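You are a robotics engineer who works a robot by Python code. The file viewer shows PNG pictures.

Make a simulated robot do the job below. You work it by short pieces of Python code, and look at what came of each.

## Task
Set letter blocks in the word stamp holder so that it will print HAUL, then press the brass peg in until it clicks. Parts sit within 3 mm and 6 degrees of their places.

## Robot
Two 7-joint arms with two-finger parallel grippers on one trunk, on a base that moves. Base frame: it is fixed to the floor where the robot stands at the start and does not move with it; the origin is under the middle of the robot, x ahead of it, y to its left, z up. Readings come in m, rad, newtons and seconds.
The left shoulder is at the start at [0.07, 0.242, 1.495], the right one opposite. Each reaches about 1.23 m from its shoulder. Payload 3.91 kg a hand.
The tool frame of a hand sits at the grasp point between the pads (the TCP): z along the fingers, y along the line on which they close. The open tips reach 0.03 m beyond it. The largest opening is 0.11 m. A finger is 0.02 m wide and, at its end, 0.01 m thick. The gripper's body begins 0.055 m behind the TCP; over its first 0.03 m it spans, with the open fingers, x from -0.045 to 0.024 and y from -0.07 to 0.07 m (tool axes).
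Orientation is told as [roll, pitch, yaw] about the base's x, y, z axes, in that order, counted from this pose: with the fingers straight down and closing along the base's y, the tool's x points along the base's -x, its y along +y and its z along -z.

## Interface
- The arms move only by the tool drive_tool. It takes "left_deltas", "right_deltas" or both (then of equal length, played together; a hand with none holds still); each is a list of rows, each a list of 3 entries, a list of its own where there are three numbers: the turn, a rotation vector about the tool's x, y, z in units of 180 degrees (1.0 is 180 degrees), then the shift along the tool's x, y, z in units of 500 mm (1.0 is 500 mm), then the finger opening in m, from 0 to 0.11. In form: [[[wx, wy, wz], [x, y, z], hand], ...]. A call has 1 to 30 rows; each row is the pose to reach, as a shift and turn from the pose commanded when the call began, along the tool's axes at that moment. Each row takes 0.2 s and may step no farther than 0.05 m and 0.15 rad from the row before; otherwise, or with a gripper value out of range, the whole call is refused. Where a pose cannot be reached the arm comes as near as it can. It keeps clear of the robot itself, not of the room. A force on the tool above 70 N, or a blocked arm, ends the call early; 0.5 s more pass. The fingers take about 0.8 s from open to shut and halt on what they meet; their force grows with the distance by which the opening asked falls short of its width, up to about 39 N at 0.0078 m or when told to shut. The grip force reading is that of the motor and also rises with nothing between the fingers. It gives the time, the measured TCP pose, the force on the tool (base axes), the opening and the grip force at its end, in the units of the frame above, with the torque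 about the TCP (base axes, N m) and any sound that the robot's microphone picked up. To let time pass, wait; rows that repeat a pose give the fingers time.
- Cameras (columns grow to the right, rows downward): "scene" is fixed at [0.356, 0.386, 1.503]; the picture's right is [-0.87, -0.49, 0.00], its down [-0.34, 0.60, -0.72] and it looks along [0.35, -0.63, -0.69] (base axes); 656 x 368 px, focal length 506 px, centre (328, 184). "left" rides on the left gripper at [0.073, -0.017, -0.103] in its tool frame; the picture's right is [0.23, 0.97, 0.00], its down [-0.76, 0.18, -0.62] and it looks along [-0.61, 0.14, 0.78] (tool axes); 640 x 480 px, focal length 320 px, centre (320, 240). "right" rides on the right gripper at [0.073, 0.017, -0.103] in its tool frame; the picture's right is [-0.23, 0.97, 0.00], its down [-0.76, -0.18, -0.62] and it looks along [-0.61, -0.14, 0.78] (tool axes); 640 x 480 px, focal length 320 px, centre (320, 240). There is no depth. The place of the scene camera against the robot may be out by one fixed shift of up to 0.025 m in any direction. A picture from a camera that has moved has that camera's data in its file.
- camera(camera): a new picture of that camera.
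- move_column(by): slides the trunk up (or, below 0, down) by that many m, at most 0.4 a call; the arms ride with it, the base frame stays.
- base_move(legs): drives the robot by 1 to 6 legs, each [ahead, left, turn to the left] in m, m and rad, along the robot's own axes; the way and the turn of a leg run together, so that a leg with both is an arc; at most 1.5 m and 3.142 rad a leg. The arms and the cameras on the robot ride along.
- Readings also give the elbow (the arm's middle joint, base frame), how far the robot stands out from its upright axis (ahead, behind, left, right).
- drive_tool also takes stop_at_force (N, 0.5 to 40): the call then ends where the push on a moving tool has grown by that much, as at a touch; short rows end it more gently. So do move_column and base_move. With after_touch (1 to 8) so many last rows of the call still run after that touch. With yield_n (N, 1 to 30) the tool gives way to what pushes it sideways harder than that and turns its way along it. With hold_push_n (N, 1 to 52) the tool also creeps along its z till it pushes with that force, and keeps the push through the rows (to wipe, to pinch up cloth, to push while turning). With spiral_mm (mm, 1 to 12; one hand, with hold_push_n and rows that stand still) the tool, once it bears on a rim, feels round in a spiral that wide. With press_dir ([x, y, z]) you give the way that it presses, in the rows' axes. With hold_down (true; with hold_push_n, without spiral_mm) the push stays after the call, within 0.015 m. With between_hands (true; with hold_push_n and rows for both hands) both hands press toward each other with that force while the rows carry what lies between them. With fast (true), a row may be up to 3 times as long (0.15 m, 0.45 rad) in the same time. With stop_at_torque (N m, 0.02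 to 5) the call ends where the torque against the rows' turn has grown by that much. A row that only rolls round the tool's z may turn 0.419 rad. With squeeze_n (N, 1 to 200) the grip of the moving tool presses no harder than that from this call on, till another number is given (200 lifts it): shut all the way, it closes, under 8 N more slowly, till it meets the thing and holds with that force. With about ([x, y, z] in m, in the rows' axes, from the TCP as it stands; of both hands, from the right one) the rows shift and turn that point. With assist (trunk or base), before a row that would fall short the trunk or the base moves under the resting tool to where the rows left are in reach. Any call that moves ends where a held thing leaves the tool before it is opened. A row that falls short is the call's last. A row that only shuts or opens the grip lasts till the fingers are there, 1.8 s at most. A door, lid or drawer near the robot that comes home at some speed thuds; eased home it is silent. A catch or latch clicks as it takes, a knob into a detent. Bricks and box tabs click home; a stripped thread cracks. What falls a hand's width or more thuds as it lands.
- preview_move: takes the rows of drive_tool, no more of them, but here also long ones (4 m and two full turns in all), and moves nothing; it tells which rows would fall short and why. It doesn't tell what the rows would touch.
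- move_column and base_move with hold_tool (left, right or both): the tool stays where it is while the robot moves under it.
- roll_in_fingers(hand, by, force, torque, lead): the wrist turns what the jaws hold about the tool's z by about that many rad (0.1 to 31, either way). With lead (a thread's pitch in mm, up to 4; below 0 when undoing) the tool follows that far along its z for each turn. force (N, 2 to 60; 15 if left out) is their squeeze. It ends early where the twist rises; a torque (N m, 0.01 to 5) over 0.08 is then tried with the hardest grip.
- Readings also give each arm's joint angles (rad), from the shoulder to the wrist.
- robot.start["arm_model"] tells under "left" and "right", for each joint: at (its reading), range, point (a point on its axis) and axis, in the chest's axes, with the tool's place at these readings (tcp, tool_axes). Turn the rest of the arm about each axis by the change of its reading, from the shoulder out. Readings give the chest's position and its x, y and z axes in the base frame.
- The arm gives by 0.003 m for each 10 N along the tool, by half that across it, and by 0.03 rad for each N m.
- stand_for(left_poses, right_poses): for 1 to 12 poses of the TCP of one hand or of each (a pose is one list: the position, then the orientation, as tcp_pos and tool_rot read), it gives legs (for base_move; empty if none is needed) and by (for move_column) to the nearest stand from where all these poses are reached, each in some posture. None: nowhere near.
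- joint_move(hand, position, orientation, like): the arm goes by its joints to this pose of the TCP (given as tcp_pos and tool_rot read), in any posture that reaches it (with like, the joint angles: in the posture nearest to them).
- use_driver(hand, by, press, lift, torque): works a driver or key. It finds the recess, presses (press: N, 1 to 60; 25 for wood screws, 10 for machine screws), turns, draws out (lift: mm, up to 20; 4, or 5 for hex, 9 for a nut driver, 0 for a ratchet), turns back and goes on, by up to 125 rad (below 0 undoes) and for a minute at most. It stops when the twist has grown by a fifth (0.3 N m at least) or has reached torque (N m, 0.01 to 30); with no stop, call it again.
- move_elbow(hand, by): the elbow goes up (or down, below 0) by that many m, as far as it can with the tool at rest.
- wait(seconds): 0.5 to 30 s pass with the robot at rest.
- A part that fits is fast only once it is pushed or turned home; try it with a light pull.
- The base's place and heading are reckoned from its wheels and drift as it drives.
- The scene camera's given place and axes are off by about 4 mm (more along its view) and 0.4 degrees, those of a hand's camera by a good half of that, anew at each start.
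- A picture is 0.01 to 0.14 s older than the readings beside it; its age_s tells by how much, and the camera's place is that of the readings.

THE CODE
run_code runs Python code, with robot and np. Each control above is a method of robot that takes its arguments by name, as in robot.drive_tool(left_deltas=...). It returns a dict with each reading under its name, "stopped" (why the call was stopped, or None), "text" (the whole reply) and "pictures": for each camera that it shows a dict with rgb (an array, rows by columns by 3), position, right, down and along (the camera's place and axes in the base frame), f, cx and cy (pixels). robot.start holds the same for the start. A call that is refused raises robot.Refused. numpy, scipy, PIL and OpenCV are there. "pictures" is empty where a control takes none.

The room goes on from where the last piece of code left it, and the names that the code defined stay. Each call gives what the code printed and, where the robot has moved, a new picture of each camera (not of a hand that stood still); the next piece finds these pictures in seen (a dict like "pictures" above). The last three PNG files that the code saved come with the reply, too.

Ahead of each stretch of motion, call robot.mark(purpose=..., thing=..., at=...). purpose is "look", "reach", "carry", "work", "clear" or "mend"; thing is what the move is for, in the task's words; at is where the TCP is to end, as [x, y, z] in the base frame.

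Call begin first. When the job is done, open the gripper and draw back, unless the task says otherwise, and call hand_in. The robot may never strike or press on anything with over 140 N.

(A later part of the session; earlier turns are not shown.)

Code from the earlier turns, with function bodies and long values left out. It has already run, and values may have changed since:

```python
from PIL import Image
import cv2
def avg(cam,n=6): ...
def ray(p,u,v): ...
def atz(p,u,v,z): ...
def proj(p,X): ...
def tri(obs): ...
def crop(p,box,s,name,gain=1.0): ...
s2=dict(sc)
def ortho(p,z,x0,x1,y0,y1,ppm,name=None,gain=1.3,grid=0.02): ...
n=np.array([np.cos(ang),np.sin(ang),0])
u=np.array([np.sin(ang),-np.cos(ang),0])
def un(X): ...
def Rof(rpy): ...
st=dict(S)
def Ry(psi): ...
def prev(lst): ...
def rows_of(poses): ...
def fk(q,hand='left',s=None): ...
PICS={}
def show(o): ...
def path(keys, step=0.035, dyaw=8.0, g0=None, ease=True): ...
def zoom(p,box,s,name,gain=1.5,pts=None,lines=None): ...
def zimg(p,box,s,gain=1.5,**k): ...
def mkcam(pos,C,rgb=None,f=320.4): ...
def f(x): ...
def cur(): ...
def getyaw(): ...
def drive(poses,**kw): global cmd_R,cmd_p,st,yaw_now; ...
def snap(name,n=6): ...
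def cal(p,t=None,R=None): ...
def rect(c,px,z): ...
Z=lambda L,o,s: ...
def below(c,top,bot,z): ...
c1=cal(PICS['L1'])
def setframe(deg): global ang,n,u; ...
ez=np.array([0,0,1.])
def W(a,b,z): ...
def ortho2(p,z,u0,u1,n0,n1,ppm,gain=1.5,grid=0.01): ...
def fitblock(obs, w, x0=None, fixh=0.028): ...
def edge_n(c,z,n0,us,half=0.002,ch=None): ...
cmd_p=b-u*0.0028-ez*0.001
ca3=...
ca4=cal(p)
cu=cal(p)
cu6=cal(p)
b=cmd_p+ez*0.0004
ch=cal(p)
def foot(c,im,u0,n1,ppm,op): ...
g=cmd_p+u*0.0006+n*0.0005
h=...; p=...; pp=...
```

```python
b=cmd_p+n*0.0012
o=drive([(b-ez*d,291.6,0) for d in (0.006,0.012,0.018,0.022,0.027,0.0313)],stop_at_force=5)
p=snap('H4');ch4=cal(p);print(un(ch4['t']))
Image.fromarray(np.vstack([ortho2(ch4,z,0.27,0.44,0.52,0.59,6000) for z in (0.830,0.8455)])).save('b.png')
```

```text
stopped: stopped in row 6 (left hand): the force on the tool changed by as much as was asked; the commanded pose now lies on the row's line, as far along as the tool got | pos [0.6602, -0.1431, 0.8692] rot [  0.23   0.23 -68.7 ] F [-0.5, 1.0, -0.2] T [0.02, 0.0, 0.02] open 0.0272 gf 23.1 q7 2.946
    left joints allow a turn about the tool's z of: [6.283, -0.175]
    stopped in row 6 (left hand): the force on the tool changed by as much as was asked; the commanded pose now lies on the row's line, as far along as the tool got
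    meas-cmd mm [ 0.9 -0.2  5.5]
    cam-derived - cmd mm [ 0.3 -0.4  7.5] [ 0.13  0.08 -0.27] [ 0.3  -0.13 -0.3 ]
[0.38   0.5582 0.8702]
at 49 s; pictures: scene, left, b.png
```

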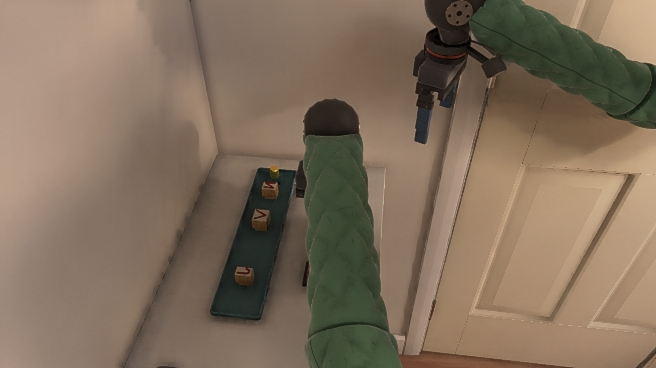

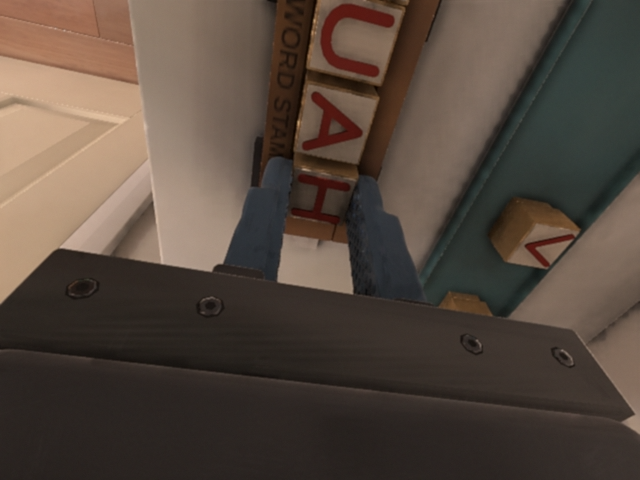

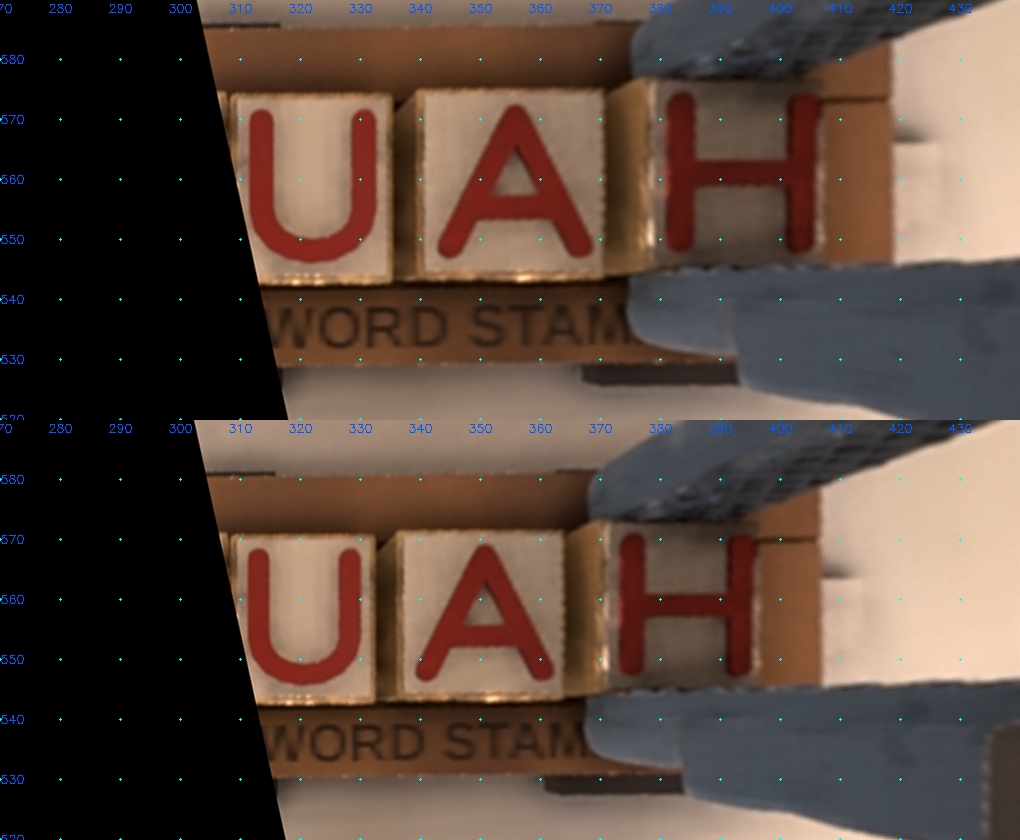

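```python
cmd_p[2]=0.8685
b=cmd_p-n*0.001
o=drive([(b-ez*d,291.8,0) for d in (0.0,0.0015,0.0032,0.0047)],stop_at_force=5)
p=snap('H5');ch5=cal(p);print(un(ch5['t']))
Image.fromarray(np.vstack([ortho2(ch5,z,0.27,0.44,0.52,0.59,6000) for z in (0.830,0.8455)])).save('b.png')
```

```text
stopped: None | pos [0.6582, -0.1446, 0.8656] rot [ 6.000e-02  1.700e-01 -6.824e+01] F [0.4, -0.1, -0.2] T [0.02, 0.0, 0.0] open 0.0272 gf 22.6 q7 2.951
    left joints allow a turn about the tool's z of: [6.283, -0.175]
    meas-cmd mm [-0.2 -1.3  1.8]
    cam-derived - cmd mm [ 0.4 -1.5  1.5] [ 0.32  0.07 -0.03] [ 0.18  0.01 -0.04]
[0.3809 0.5564 0.8655]
at 50 s; pictures: scene, left, b.png
```

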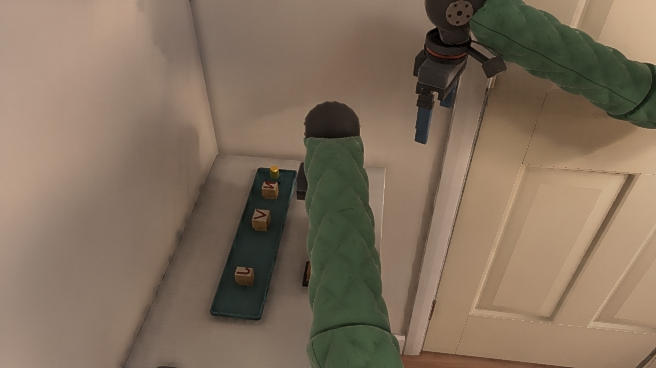

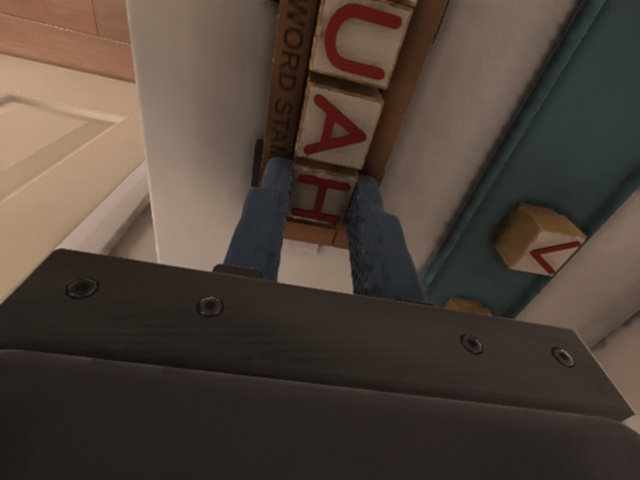

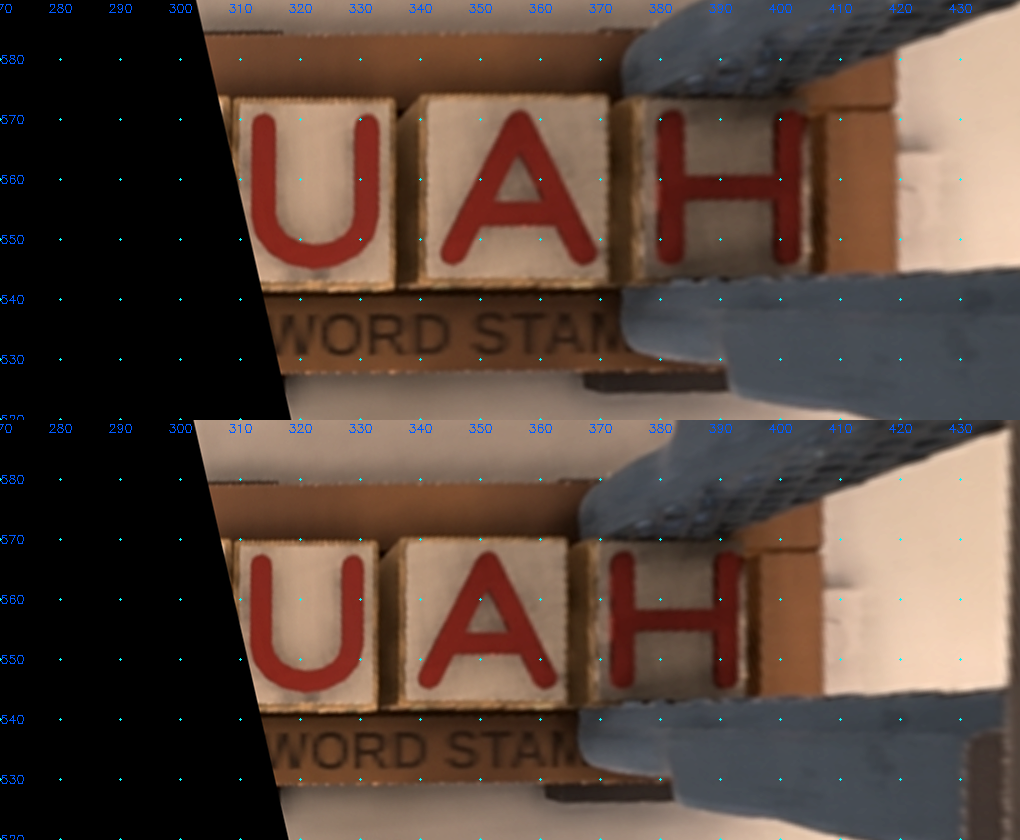

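```python
b=cmd_p.copy()
robot.mark(purpose='work',thing='letter block H',at=(b-u*0.0072).tolist())
o=drive([(b-u*d-ez*0.0006*d/0.0072,291.8,0) for d in (0.0015,0.003,0.0045,0.006,0.0072)],stop_at_force=5)
p=snap('H6');ch6=cal(p);print(un(ch6['t']))
Image.fromarray(np.vstack([ortho2(ch6,z,0.27,0.44,0.52,0.59,6000) for z in (0.830,0.8455)])).save('b.png')
sp=avg('scene',8);sp['position']=s2['position']
zoom(sp,(245,155,305,205),16,'a.png',1.8)
```

```text
stopped: None | pos [0.6581, -0.1395, 0.865] rot [ 6.000e-02  1.700e-01 -6.824e+01] F [0.8, 0.3, 0.8] T [-0.01, -0.04, -0.02] open 0.0272 gf 22.9 q7 2.951
    left joints allow a turn about the tool's z of: [6.283, -0.175]
    meas-cmd mm [ 2.4 -2.9  1.8]
    cam-derived - cmd mm [ 1.2 -1.8  2. ] [ 0.15  0.04 -0.02] [ 0.18  0.01 -0.04]
[0.3751 0.5576 0.8651]
at 51 s; pictures: scene, left, b.png, a.png
```

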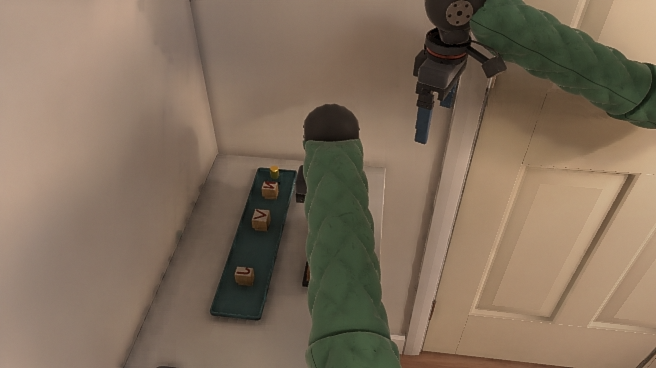

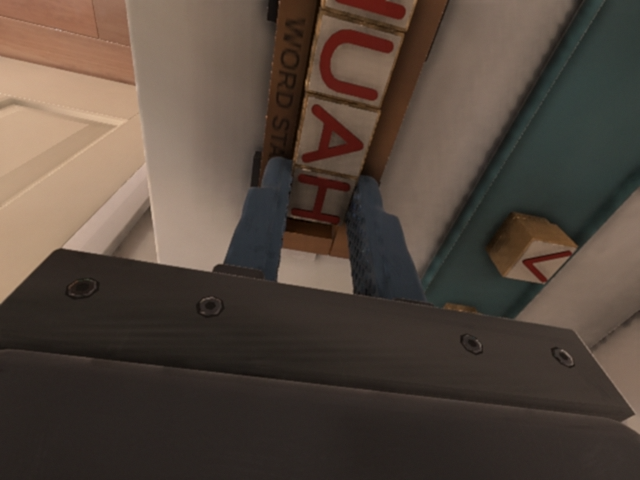

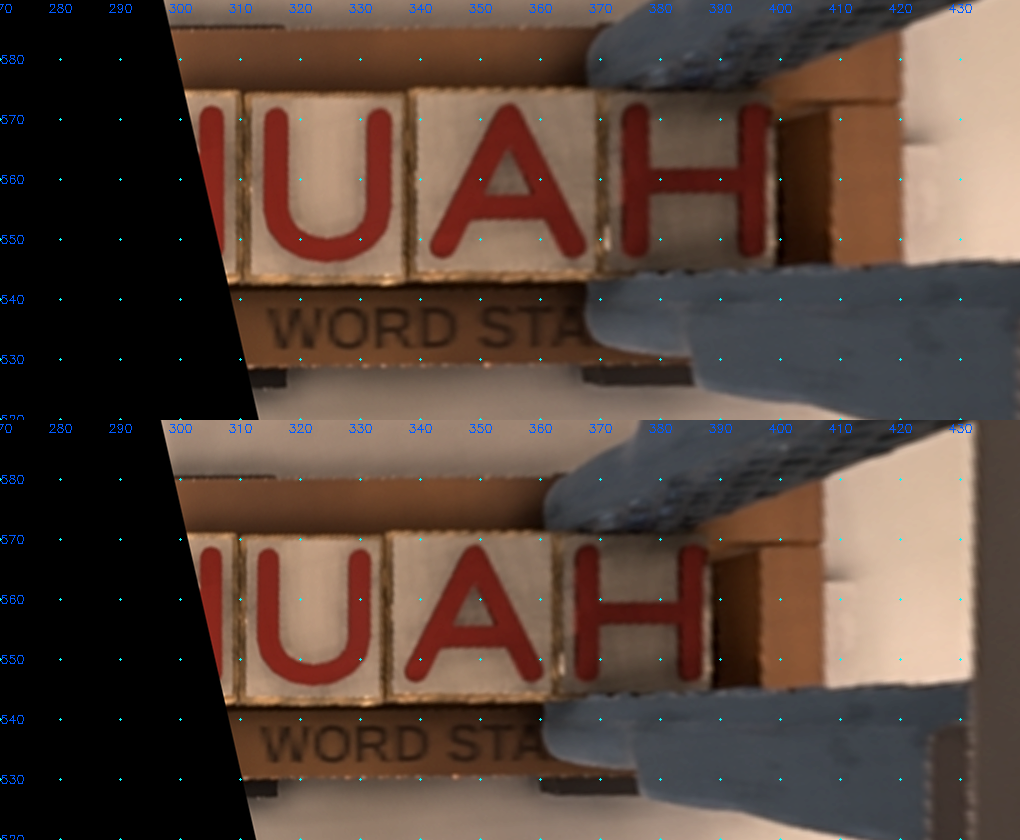

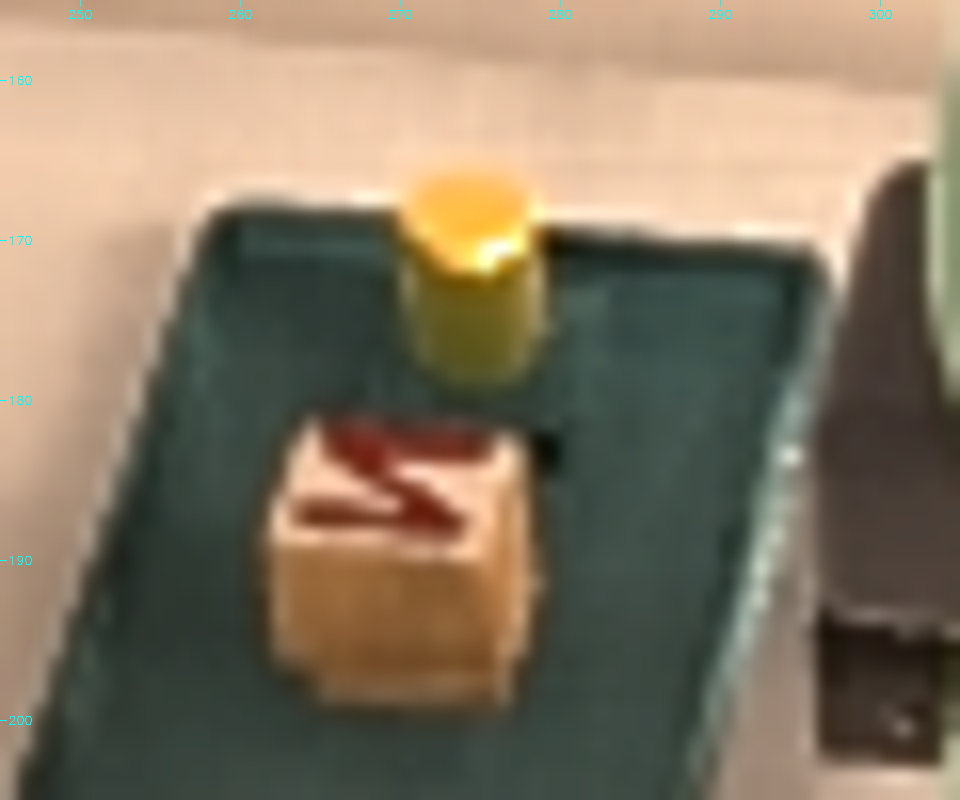

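```python
for z in (0.825,0.835,0.845): 
    X=atz(sp,274.3,168.6,z);print(un(X),proj(c1,X),proj(c1,X-ez*0.018),proj(ca3,X),proj(ca3,X-ez*0.018),proj(cu,X))
Image.fromarray(np.hstack([zimg(c1,(0,230,60,310),7,2),zimg(ca3,(0,230,60,310),7,2.5),zimg(ca4,(0,230,60,310),7,2.5)])).save('a.png')
print(un(atz(sp,269.6,185.3,0.833)))
```

```text
[0.5321 0.6936 0.825 ] [-15.03505493 286.70417538] [  1.12381358 272.08596154] [ 29.26843847 277.87002689] [ 46.03720816 260.95079584] [378.11455233 -96.36550446]
[0.5213 0.6906 0.835 ] [-20.72655942 289.28052492] [ -3.55322857 273.8747296 ] [ 34.99552237 287.79709705] [ 51.99527    269.70658526] [382.52236184 -54.65836358]
[0.5104 0.6876 0.845 ] [-26.98390905 292.11301322] [ -8.67062482 275.83191421] [ 41.15465188 298.4730557 ] [ 58.37500123 279.0820474 ] [387.00152663 -12.27605176]
[0.4739 0.6904 0.833 ]
at 51 s; pictures: a.png
```

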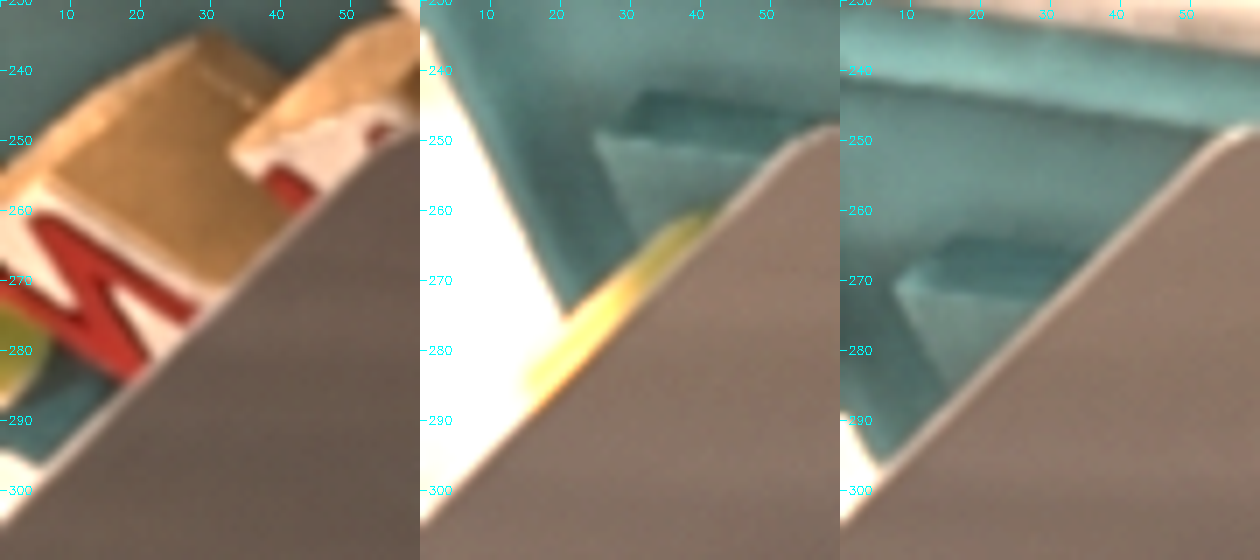

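```python
b=cmd_p-u*0.0007-ez*0.0007
h=W(0.522,0.691,0.882)
t=robot.preview_move(left_deltas=rows_of([(b+ez*0.04,Ry(291.8),.03),(h,Ry(291.8),.03),(h-ez*0.03,Ry(291.8),.03)]))['text'];print(t)
if t.startswith('every'):
    drive([(b,291.8,0)])
    robot.mark(purpose='clear',thing='letter block H',at=(b+ez*0.035).tolist())
    drive([(b,291.8,0.037)])
    p=snap('H7')
    robot.mark(purpose='reach',thing='brass peg',at=[h[0],h[1],0.856])
    pp=path([(b+ez*0.04,291.8,0.037),(h+ez*0.016,291.8,0.037),(h,291.8,0.037)],g0=0.037);print(len(pp))
    drive(pp)
    p=snap('P1');cp1=cal(p);print(un(cp1['t']))
    zoom(p,(260,90,400,230),7,'a.png',1.7)
    ch7=cal(PICS['H7'])
    Image.fromarray(np.vstack([ortho2(ch7,z,0.27,0.44,0.52,0.59,6000) for z in (0.830,0.8455)])).save('b.png')
```

```text
every row is in reach
stopped: None | pos [0.6562, -0.1387, 0.8632] rot [ 6.000e-02  6.000e-02 -6.824e+01] F [0.8, 0.3, 1.1] T [-0.02, -0.02, -0.03] open 0.0272 gf 22.3 q7 2.953
    left joints allow a turn about the tool's z of: [6.283, -0.175]
    meas-cmd mm [ 0.7 -2.7  0.7]
stopped: None | pos [0.6566, -0.138, 0.8634] rot [ 6.000e-02  1.700e-01 -6.824e+01] F [-0.1, 0.5, 0.8] T [-0.02, 0.03, 0.03] open 0.0368 gf 0.1 q7 2.951
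    left_mean force: [0.15, -0.2, 0.77]
    right_mean force: [0.05, 0.09, -0.27]
    left joints allow a turn about the tool's z of: [6.283, -0.175]
    meas-cmd mm [ 1.1 -2.   0.9]
    cam-derived - cmd mm [-0.2 -1.5  2.6] [0.21 0.18 0.06] [ 0.18  0.01 -0.04]
8
stopped: None | pos [0.838, -0.2267, 0.8831] rot [  0.11   0.11 -68.12] F [-0.3, -0.8, -0.8] T [0.01, 0.0, -0.01] open 0.0368 gf 0.1 q7 2.78
    left joints allow a turn about the tool's z of: [5.934, -0.349]
    meas-cmd mm [ 1.8 -1.6  1.1]
    cam-derived - cmd mm [ 2.4 -0.6  2.4] [0.31 0.04 0.08] [ 0.15 -0.06  0.08]
[0.5238 0.6925 0.8838]
at 55 s; pictures: scene, left, a.png, b.png
```

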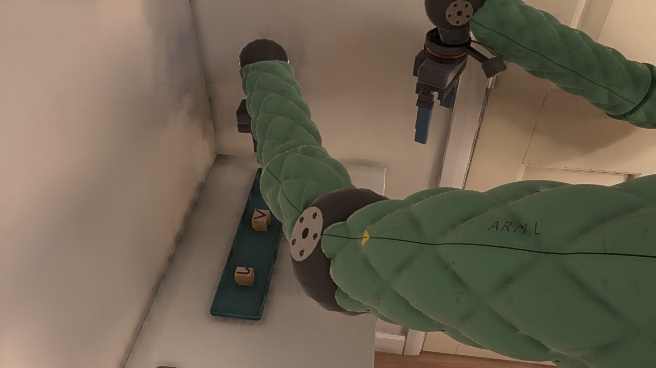

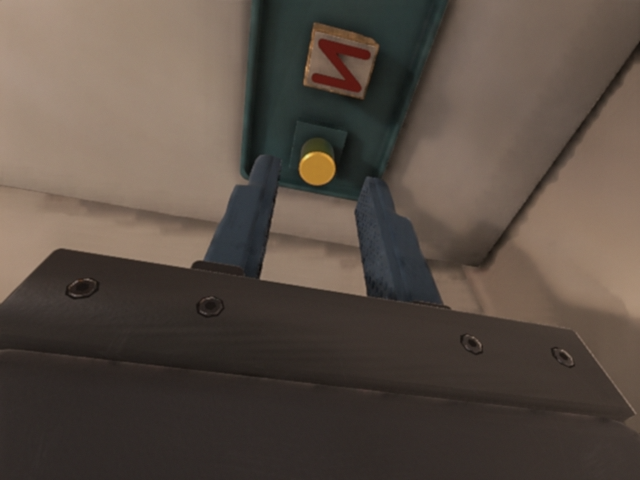

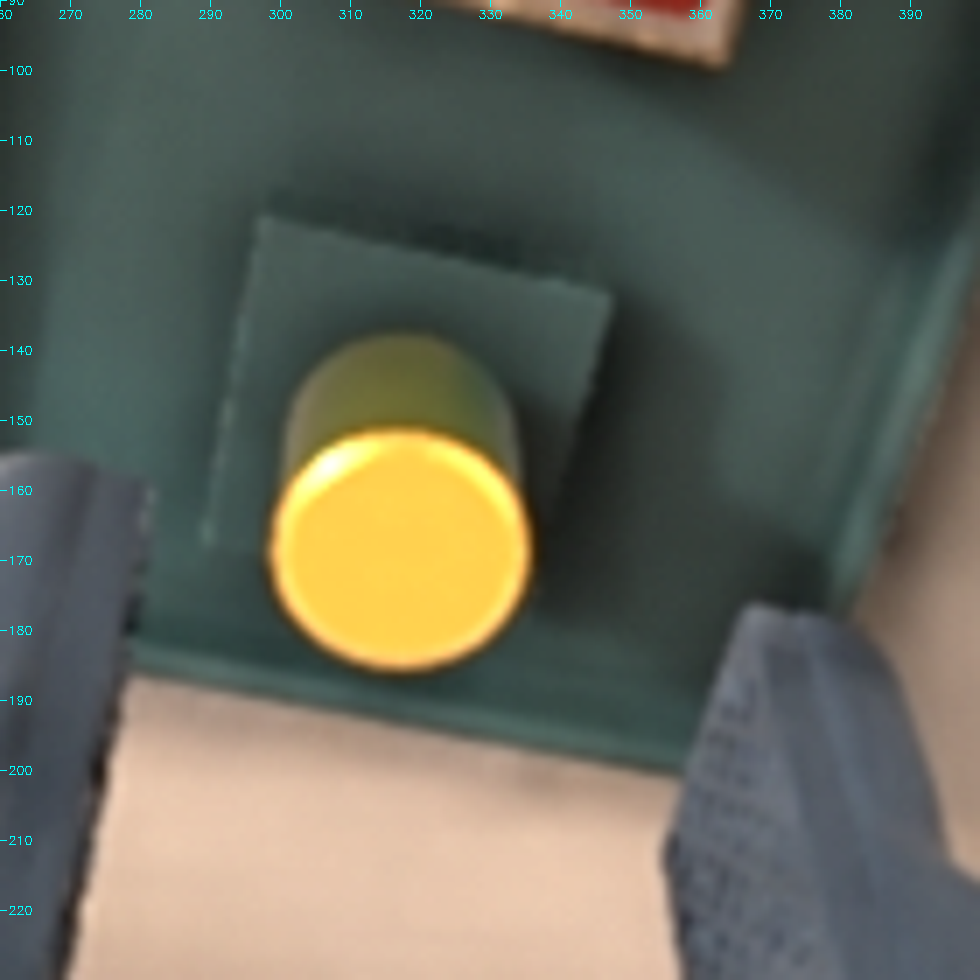

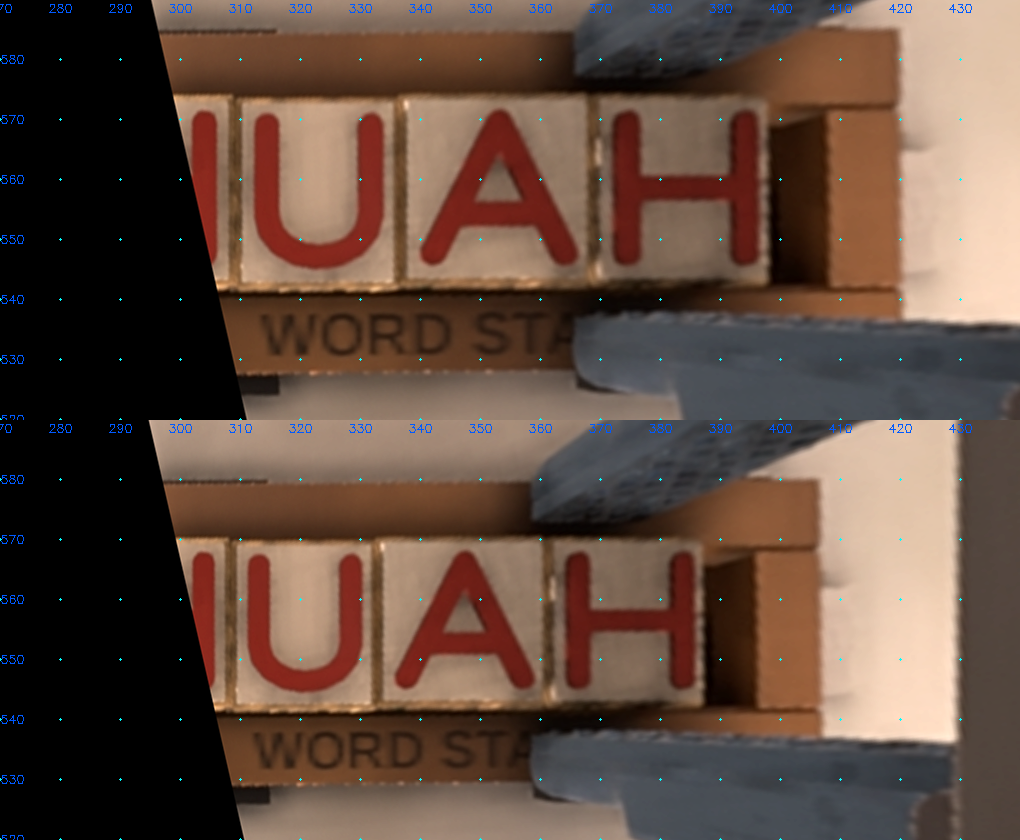

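```python
X,e=tri([(cp1,317.3,168.7),(sp,274.3,168.6)]);print(un(X),e)
# socket corner (right, near) in three views
X,e=tri([(cp1,289.2,168),(ca3,24.7,248.3),(ca4,7.5,270.3)]);print('socket',un(X),e)
zs=X[2]
for a in [(297,120.5),(347.5,132),(289.2,168)]: print(un(atz(cp1,*a,zs)))
for z in (0.830,0.833,0.836,0.839):
    print(z,un(atz(cp1,317.3,168.7,z)),np.linalg.norm(atz(cp1,298.7,168.7,z)-atz(cp1,336,168.7,z)).round(4),np.linalg.norm(atz(cp1,317.3,151.2,z)-atz(cp1,317.3,186.2,z)).round(4))
def circ(c,X,rad): return proj(c,[X+rad*(np.cos(t)*u+np.sin(t)*n) for t in np.linspace(0,2*np.pi,41)])
Xp=atz(cp1,317.3,168.7,0.834)
ims=[zimg(c_,bx,s,2,lines=[circ(c_,Xp,0.009),circ(c_,Xp-ez*0.02,0.009)]) for c_,bx,s in [(cp1,(285,120,350,200),7),(ca3,(0,230,60,310),7),(c1,(0,230,30,310),7),(sp,(260,155,290,195),14)]]
Image.fromarray(np.hstack(ims)).save('a.png')
Image.fromarray(np.vstack([ortho2(q_,0.833,0.44,0.62,0.65,0.73,6000,1.7) for q_ in (cu,cp1)])).save('b.png')
```

```text
[0.527  0.692  0.8298] [array([ 0.3, -0. ]), array([0.1, 0. ])]
socket [0.5383 0.6774 0.813 ] [array([-0.1,  0.1]), array([-0.3,  0.4]), array([ 0.5, -0.4])]
[0.5103 0.677  0.813 ]
[0.5103 0.7049 0.813 ]
[0.5382 0.6775 0.813 ]
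0.83 [0.5269 0.6919 0.83  ] 0.0197 0.02
0.833 [0.5255 0.6916 0.833 ] 0.0193 0.0197
0.836 [0.5241 0.6913 0.836 ] 0.0189 0.0193
0.839 [0.5227 0.691  0.839 ] 0.0185 0.0189
at 55 s; pictures: a.png, b.png
```

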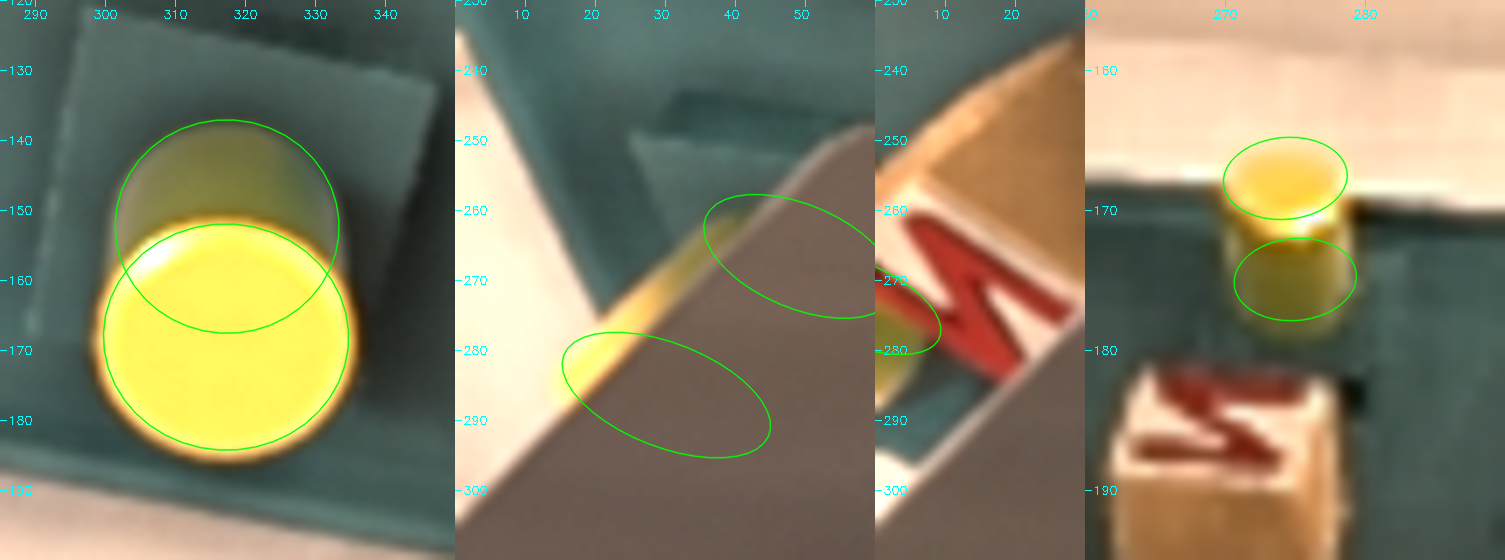

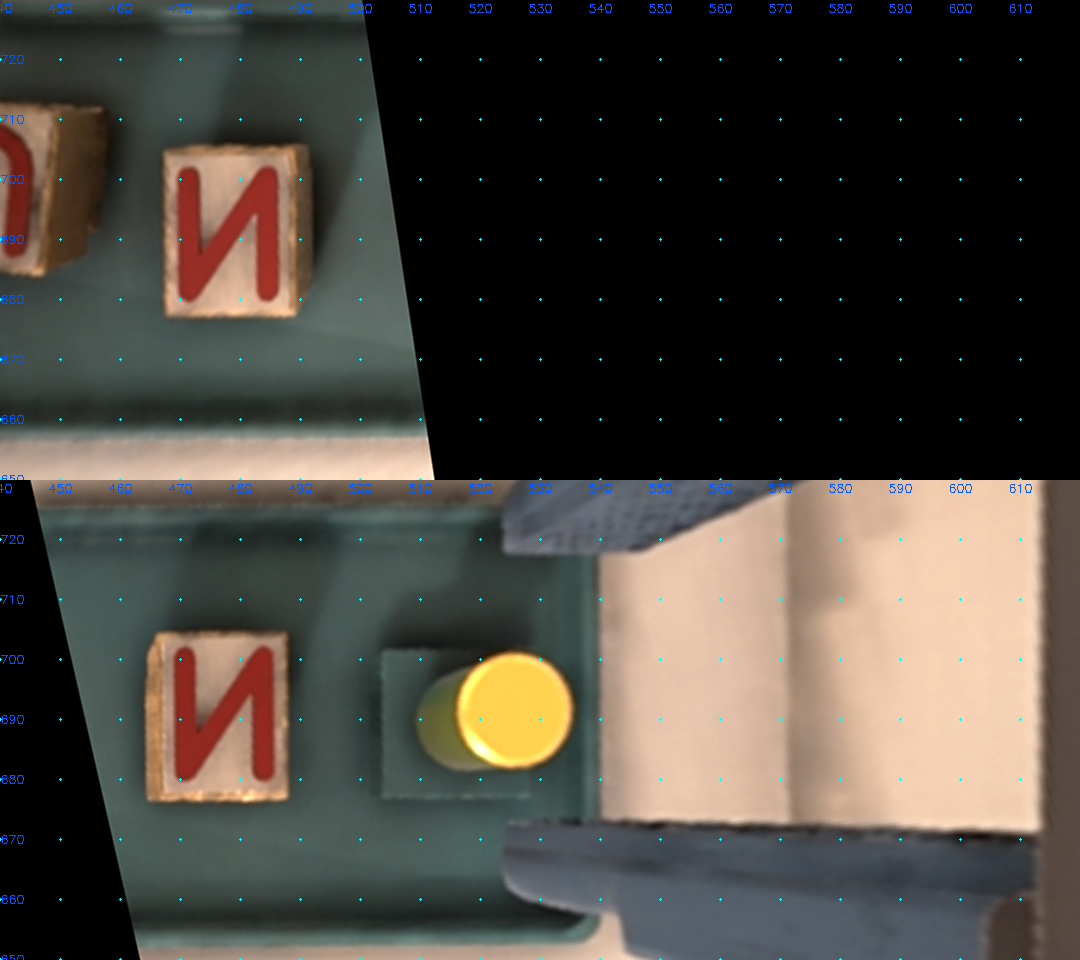

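```python
g=cmd_p+u*0.0018-n*0.0014;g[2]=0.8553
drive([(g+ez*0.014,291.8,0.03),(g+ez*0.004,291.8,0.03),(g,291.8,0.03)])
p=snap('P2');cp2=cal(p);print(un(cp2['t']))
Xp=W(0.5243,0.6913,0.8355)
zoom(p,(260,110,400,250),7,'a.png',1.7,lines=[circ(cp2,Xp,0.009),circ(cp2,Xp-ez*0.0225,0.009)])
```

```text
stopped: None | pos [0.8353, -0.2283, 0.8565] rot [  0.11   0.23 -68.12] F [-0.4, 0.1, 0.1] T [0.02, 0.04, -0.02] open 0.0311 gf 0.1 q7 2.763
    left joints allow a turn about the tool's z of: [5.76, -0.349]
    meas-cmd mm [-0.3 -1.   1.2]
    cam-derived - cmd mm [ 0.6 -0.7  2. ] [0.3  0.18 0.02] [ 0.26 -0.02  0.08]
[0.5246 0.6894 0.8569]
at 56 s; pictures: scene, left, a.png
```

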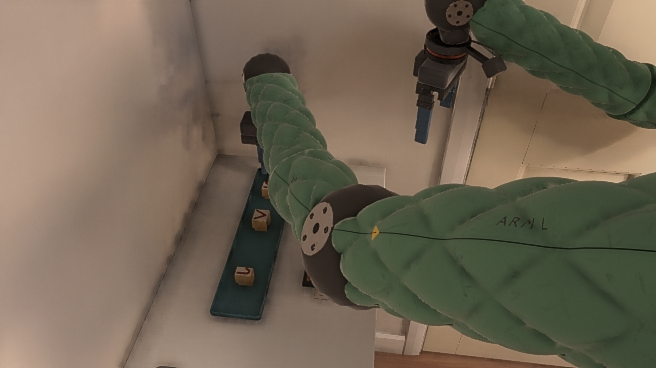

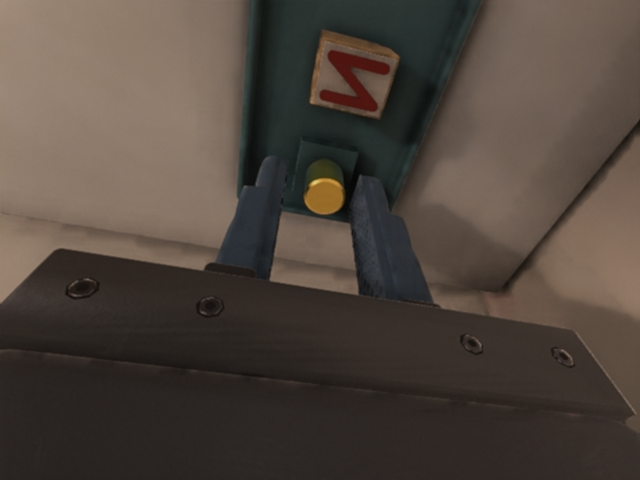

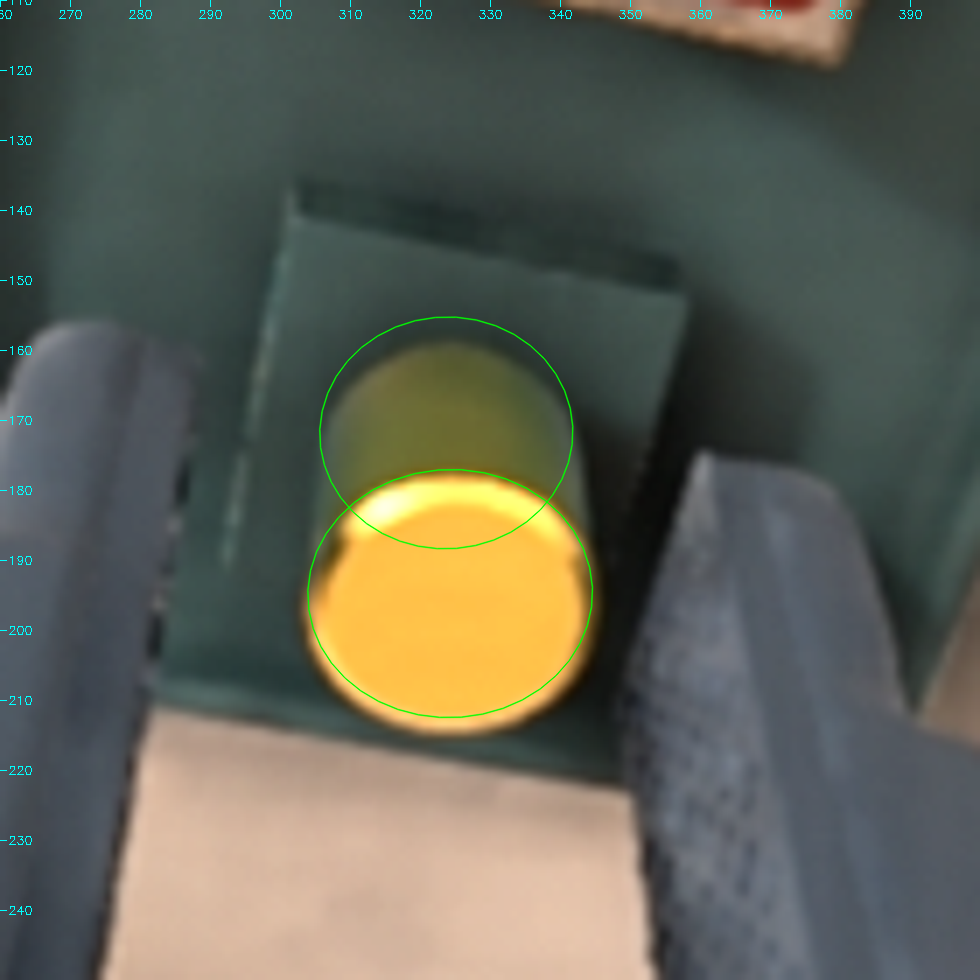

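```python
g=cmd_p+u*0.0021+n*0.0014-ez*0.0004
drive([(g,291.8,0.026),(g,291.8,0)],squeeze_n=200)
p=snap('P3');cp3=cal(p);print(un(cp3['t']))
if 0.012<st['left_opening']<0.021 and not st['stopped']:
    h=W(0.397,0.5562,0.892)
    robot.mark(purpose='carry',thing='brass peg',at=[h[0],h[1],0.868])
    pp=path([(g+ez*0.05,291.8,0),(h+ez*0.012,291.8,0),(h,291.8,0)],step=0.03)
    pp=[(g+ez*0.005,291.8,0)]+pp
    drive(pp)
    p=snap('P4');cp4=cal(p);print(un(cp4['t']))
    Image.fromarray(np.hstack([zimg(PICS[k],(270,120,380,250),6,1.8) for k in ('P3','P4')])).save('a.png')
    Image.fromarray(np.vstack([ortho2(cp4,z,0.29,0.46,0.52,0.59,6000) for z in (0.830,0.8455)])).save('b.png')
```

```text
stopped: None | pos [0.8377, -0.2298, 0.856] rot [  0.11   0.   -68.12] F [0.4, -1.0, 0.6] T [0.0, -0.01, 0.0] open 0.0166 gf 39.1 q7 2.759
    left joints allow a turn about the tool's z of: [5.76, -0.349]
    meas-cmd mm [ 0.  -1.   1.1]
    cam-derived - cmd mm [0.7 0.  2.4] [ 0.02 -0.    0.01] [ 0.04 -0.11  0.08]
[0.5265 0.6911 0.8566]
stopped: None | pos [0.6659, -0.1592, 0.8914] rot [  0.     0.   -68.12] F [0.0, -0.5, 0.4] T [-0.04, 0.0, 0.03] open 0.0166 gf 38.7 q7 3.007
    left joints allow a turn about the tool's z of: [6.283, -0.175]
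    meas-cmd mm [ 1.5  0.5 -0.6]
    cam-derived - cmd mm [ 2.2  0.8 -1. ] [-0.03  0.1   0.04] [0.   0.   0.08]
[0.3971 0.5582 0.8912]
at 59 s; pictures: scene, left, a.png, b.png
```

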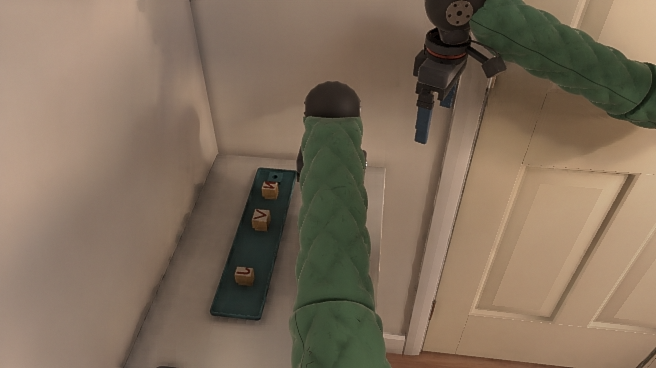

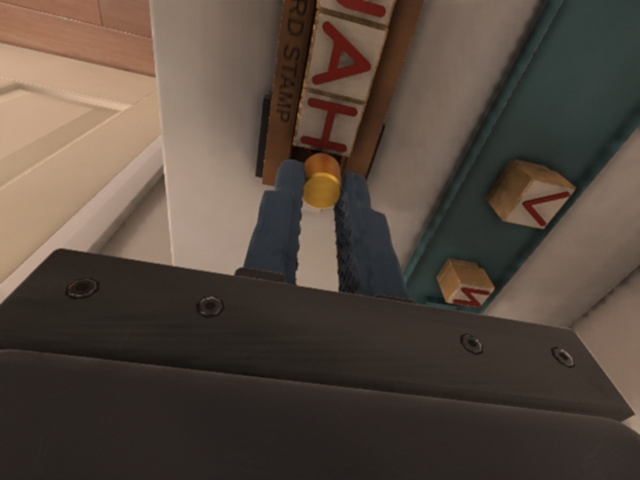

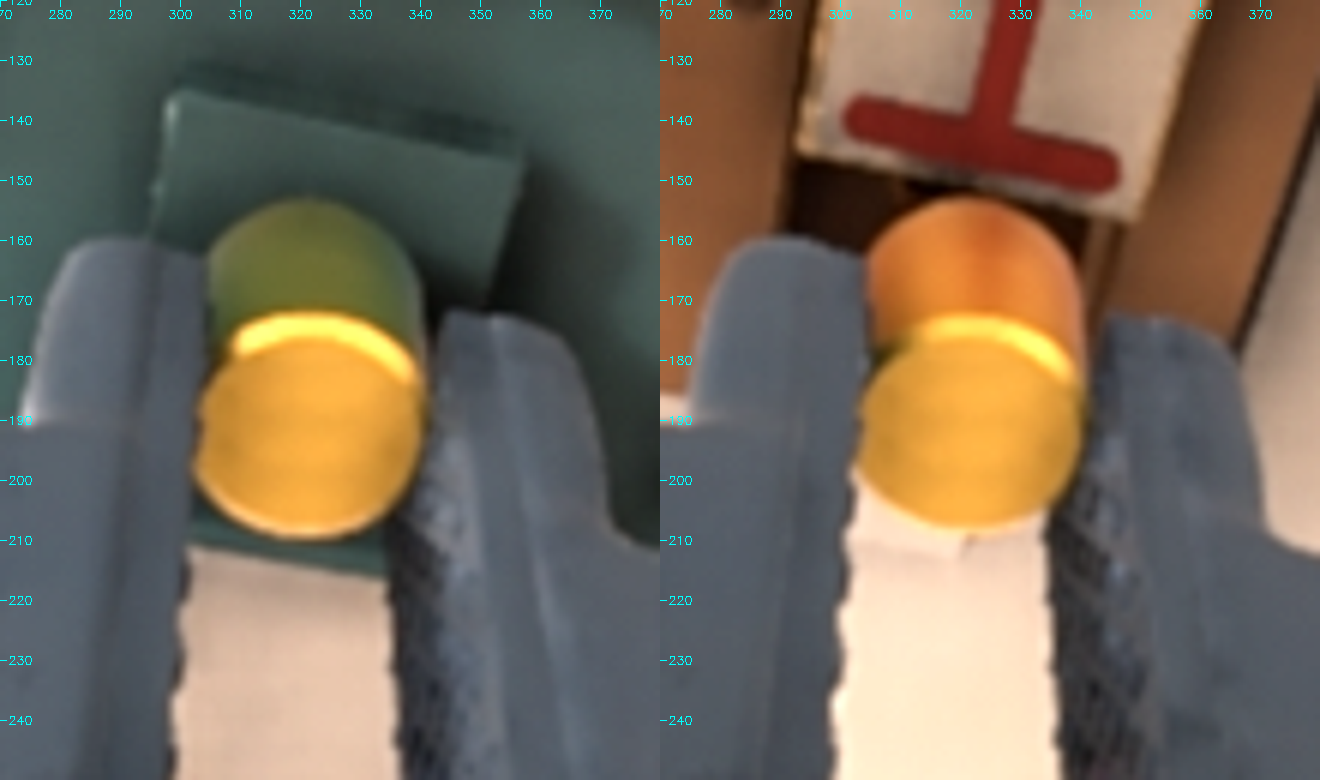

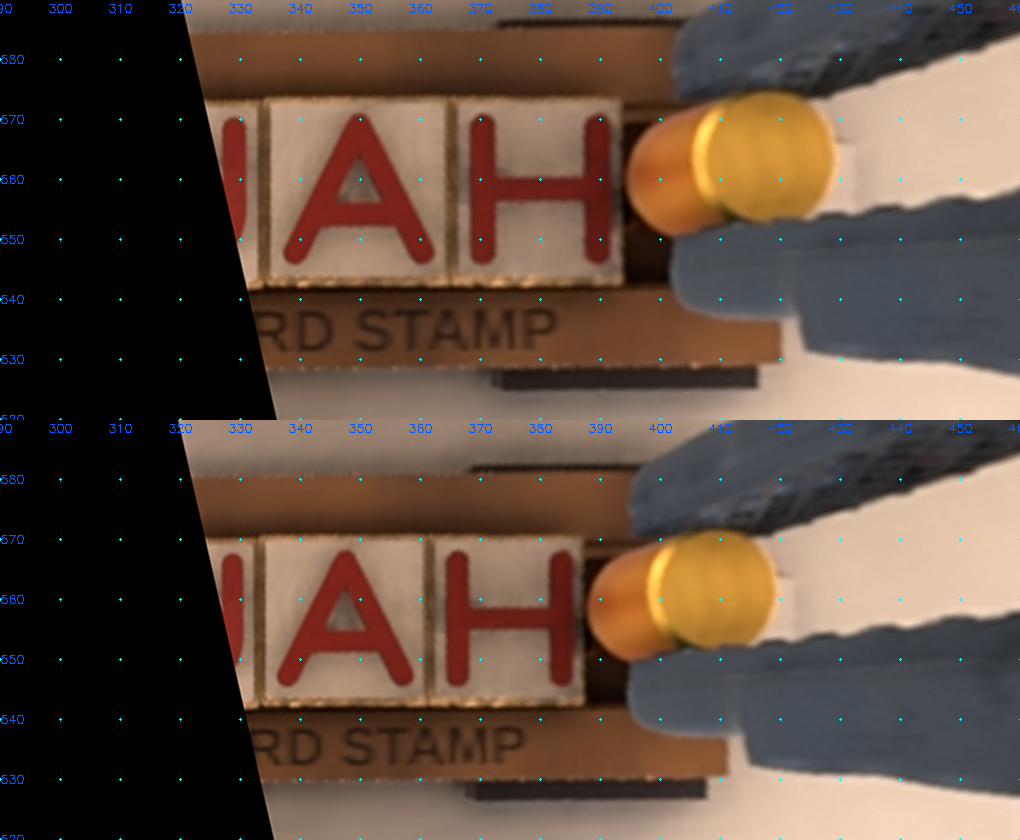

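```python
for zt in (0.021,0.0225,0.024):
    X=atz(cp4,321.3,190.7,cp4['t'][2]-zt);print(un(X), un(atz(cp3,321.3,190.7,cp3['t'][2]-zt)))
for a in [(298.7,135),(356.8,147.2)]: print(un(atz(cp3,*a,0.813)))
pegT=cp4['R'].T@(atz(cp4,321.3,190.7,cp4['t'][2]-0.0225)-cp4['t']);print(pegT)
a=edge_n(cp4,0.830,0.5848,[0.35,0.36,0.368]);b_=edge_n(cp4,0.830,0.5287,[0.35,0.36,0.368]);print(a,b_,(a+b_)/2,a-b_)
a=edge_n(cp4,0.830,0.5852,[0.38,0.39,0.398],0.0012);b_=edge_n(cp4,0.830,0.5287,[0.38,0.39,0.398]);print(a,b_,(a+b_)/2,a-b_)
X=cp4['t']+cp4['R']@pegT
zoom(cp4,(270,120,380,230),9,'a.png',3,lines=[circ(cp4,X,0.009),circ(cp4,X-ez*0.02,0.009),circ(cp4,W(0.3987,0.557,0.818),0.005)])
```

```text
[0.3946 0.5581 0.8702] [0.524  0.6911 0.8356]
[0.3954 0.5583 0.8687] [0.5248 0.6913 0.8341]
[0.3963 0.5585 0.8672] [0.5257 0.6915 0.8326]
[0.5105 0.6774 0.813 ]
[0.5101 0.7052 0.813 ]
[0.00166613 0.00016491 0.02250003]
[584.8  585.   584.75] [528.85 528.95 528.5 ] [556.825 556.975 556.625] [55.95 56.05 56.25]
[585.47 585.62 585.62] [528.6 528.7 528.8] [557.035 557.16  557.21 ] [56.87 56.92 56.82]
at 59 s; pictures: a.png
```

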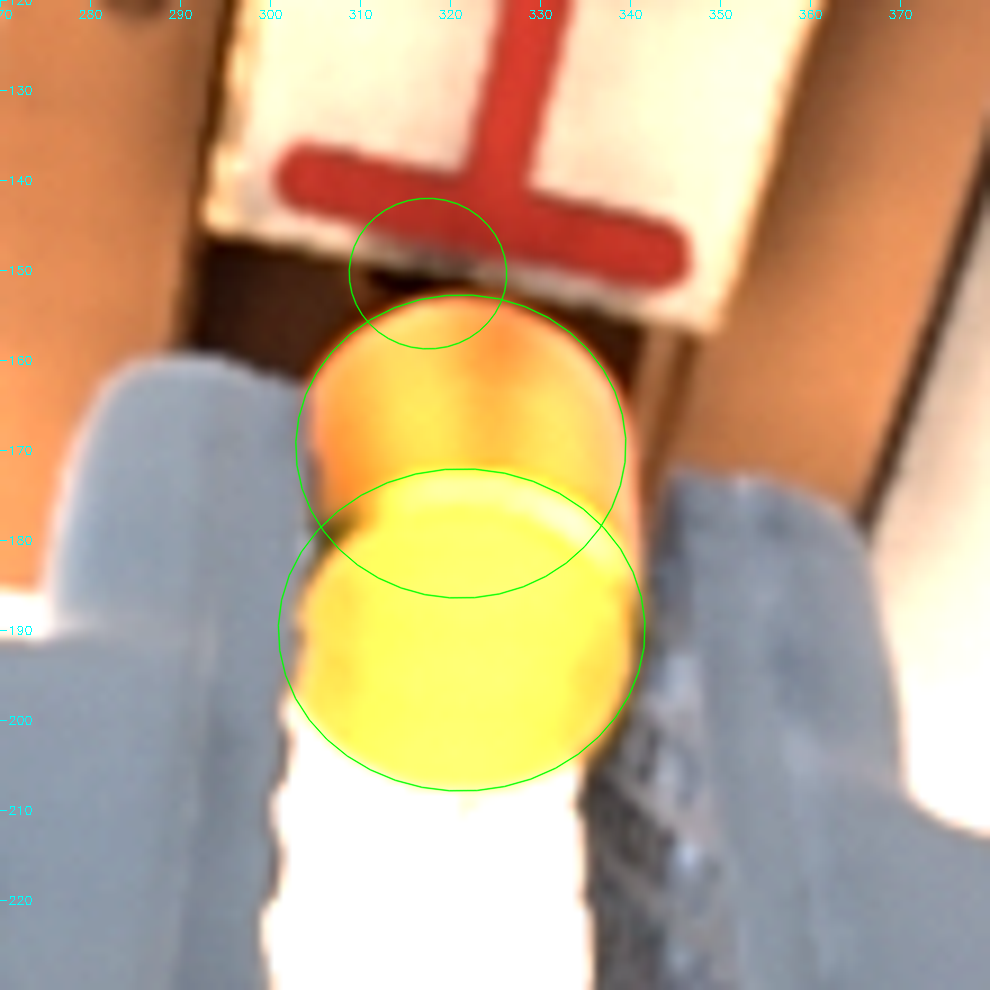

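```python
b=cmd_p+u*0.0027-n*0.0011
o=drive([(b-ez*d,291.8,0) for d in (0.001,0.004,0.010,0.016)],stop_at_force=5)
def pegcheck(nm):
    p=snap(nm);c_=cal(p);X=c_['t']+c_['R']@pegT;print(un(c_['t']),'peg top',un(X))
    ims=[ortho2(c_,z,0.33,0.45,0.52,0.59,8000,1.9) for z in (0.830,0.8455)]
    for im in ims: cv2.circle(im,(int((X@u-.33)*8000),int((.59-X@n)*8000)),72,(0,255,0),1)
    Image.fromarray(np.vstack(ims)).save('b.png')
    a=edge_n(c_,0.830,0.5845,[0.345,0.352,0.36],0.003);b_=edge_n(c_,0.830,0.5285,[0.345,0.352,0.36],0.003);print(a,b_,(a+b_)/2,a-b_)
    zoom(c_,(260,120,390,250),7,'a.png',2,lines=[circ(c_,X,0.009),circ(c_,X-ez*0.02,0.009)])
    return c_
cp5=pegcheck('P5')
```

```text
stopped: None | pos [0.6651, -0.163, 0.8766] rot [  0.11   0.   -68.12] F [0.1, 0.3, -0.4] T [0.0, 0.0, -0.01] open 0.0166 gf 39.9 q7 3.004
    left joints allow a turn about the tool's z of: [6.283, -0.175]
    meas-cmd mm [ 0.7 -0.3  0.6]
    cam-derived - cmd mm [0.  0.2 0.7] [-0.07  0.04  0.03] [ 0.04 -0.11  0.08]
[0.3999 0.5554 0.8767] peg top [0.3983 0.5556 0.8542]
[583.98 584.12 584.2 ] [528.2  528.2  528.28] [556.09 556.16 556.24] [55.78 55.92 55.92]
at 61 s; pictures: scene, left, b.png, a.png
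```

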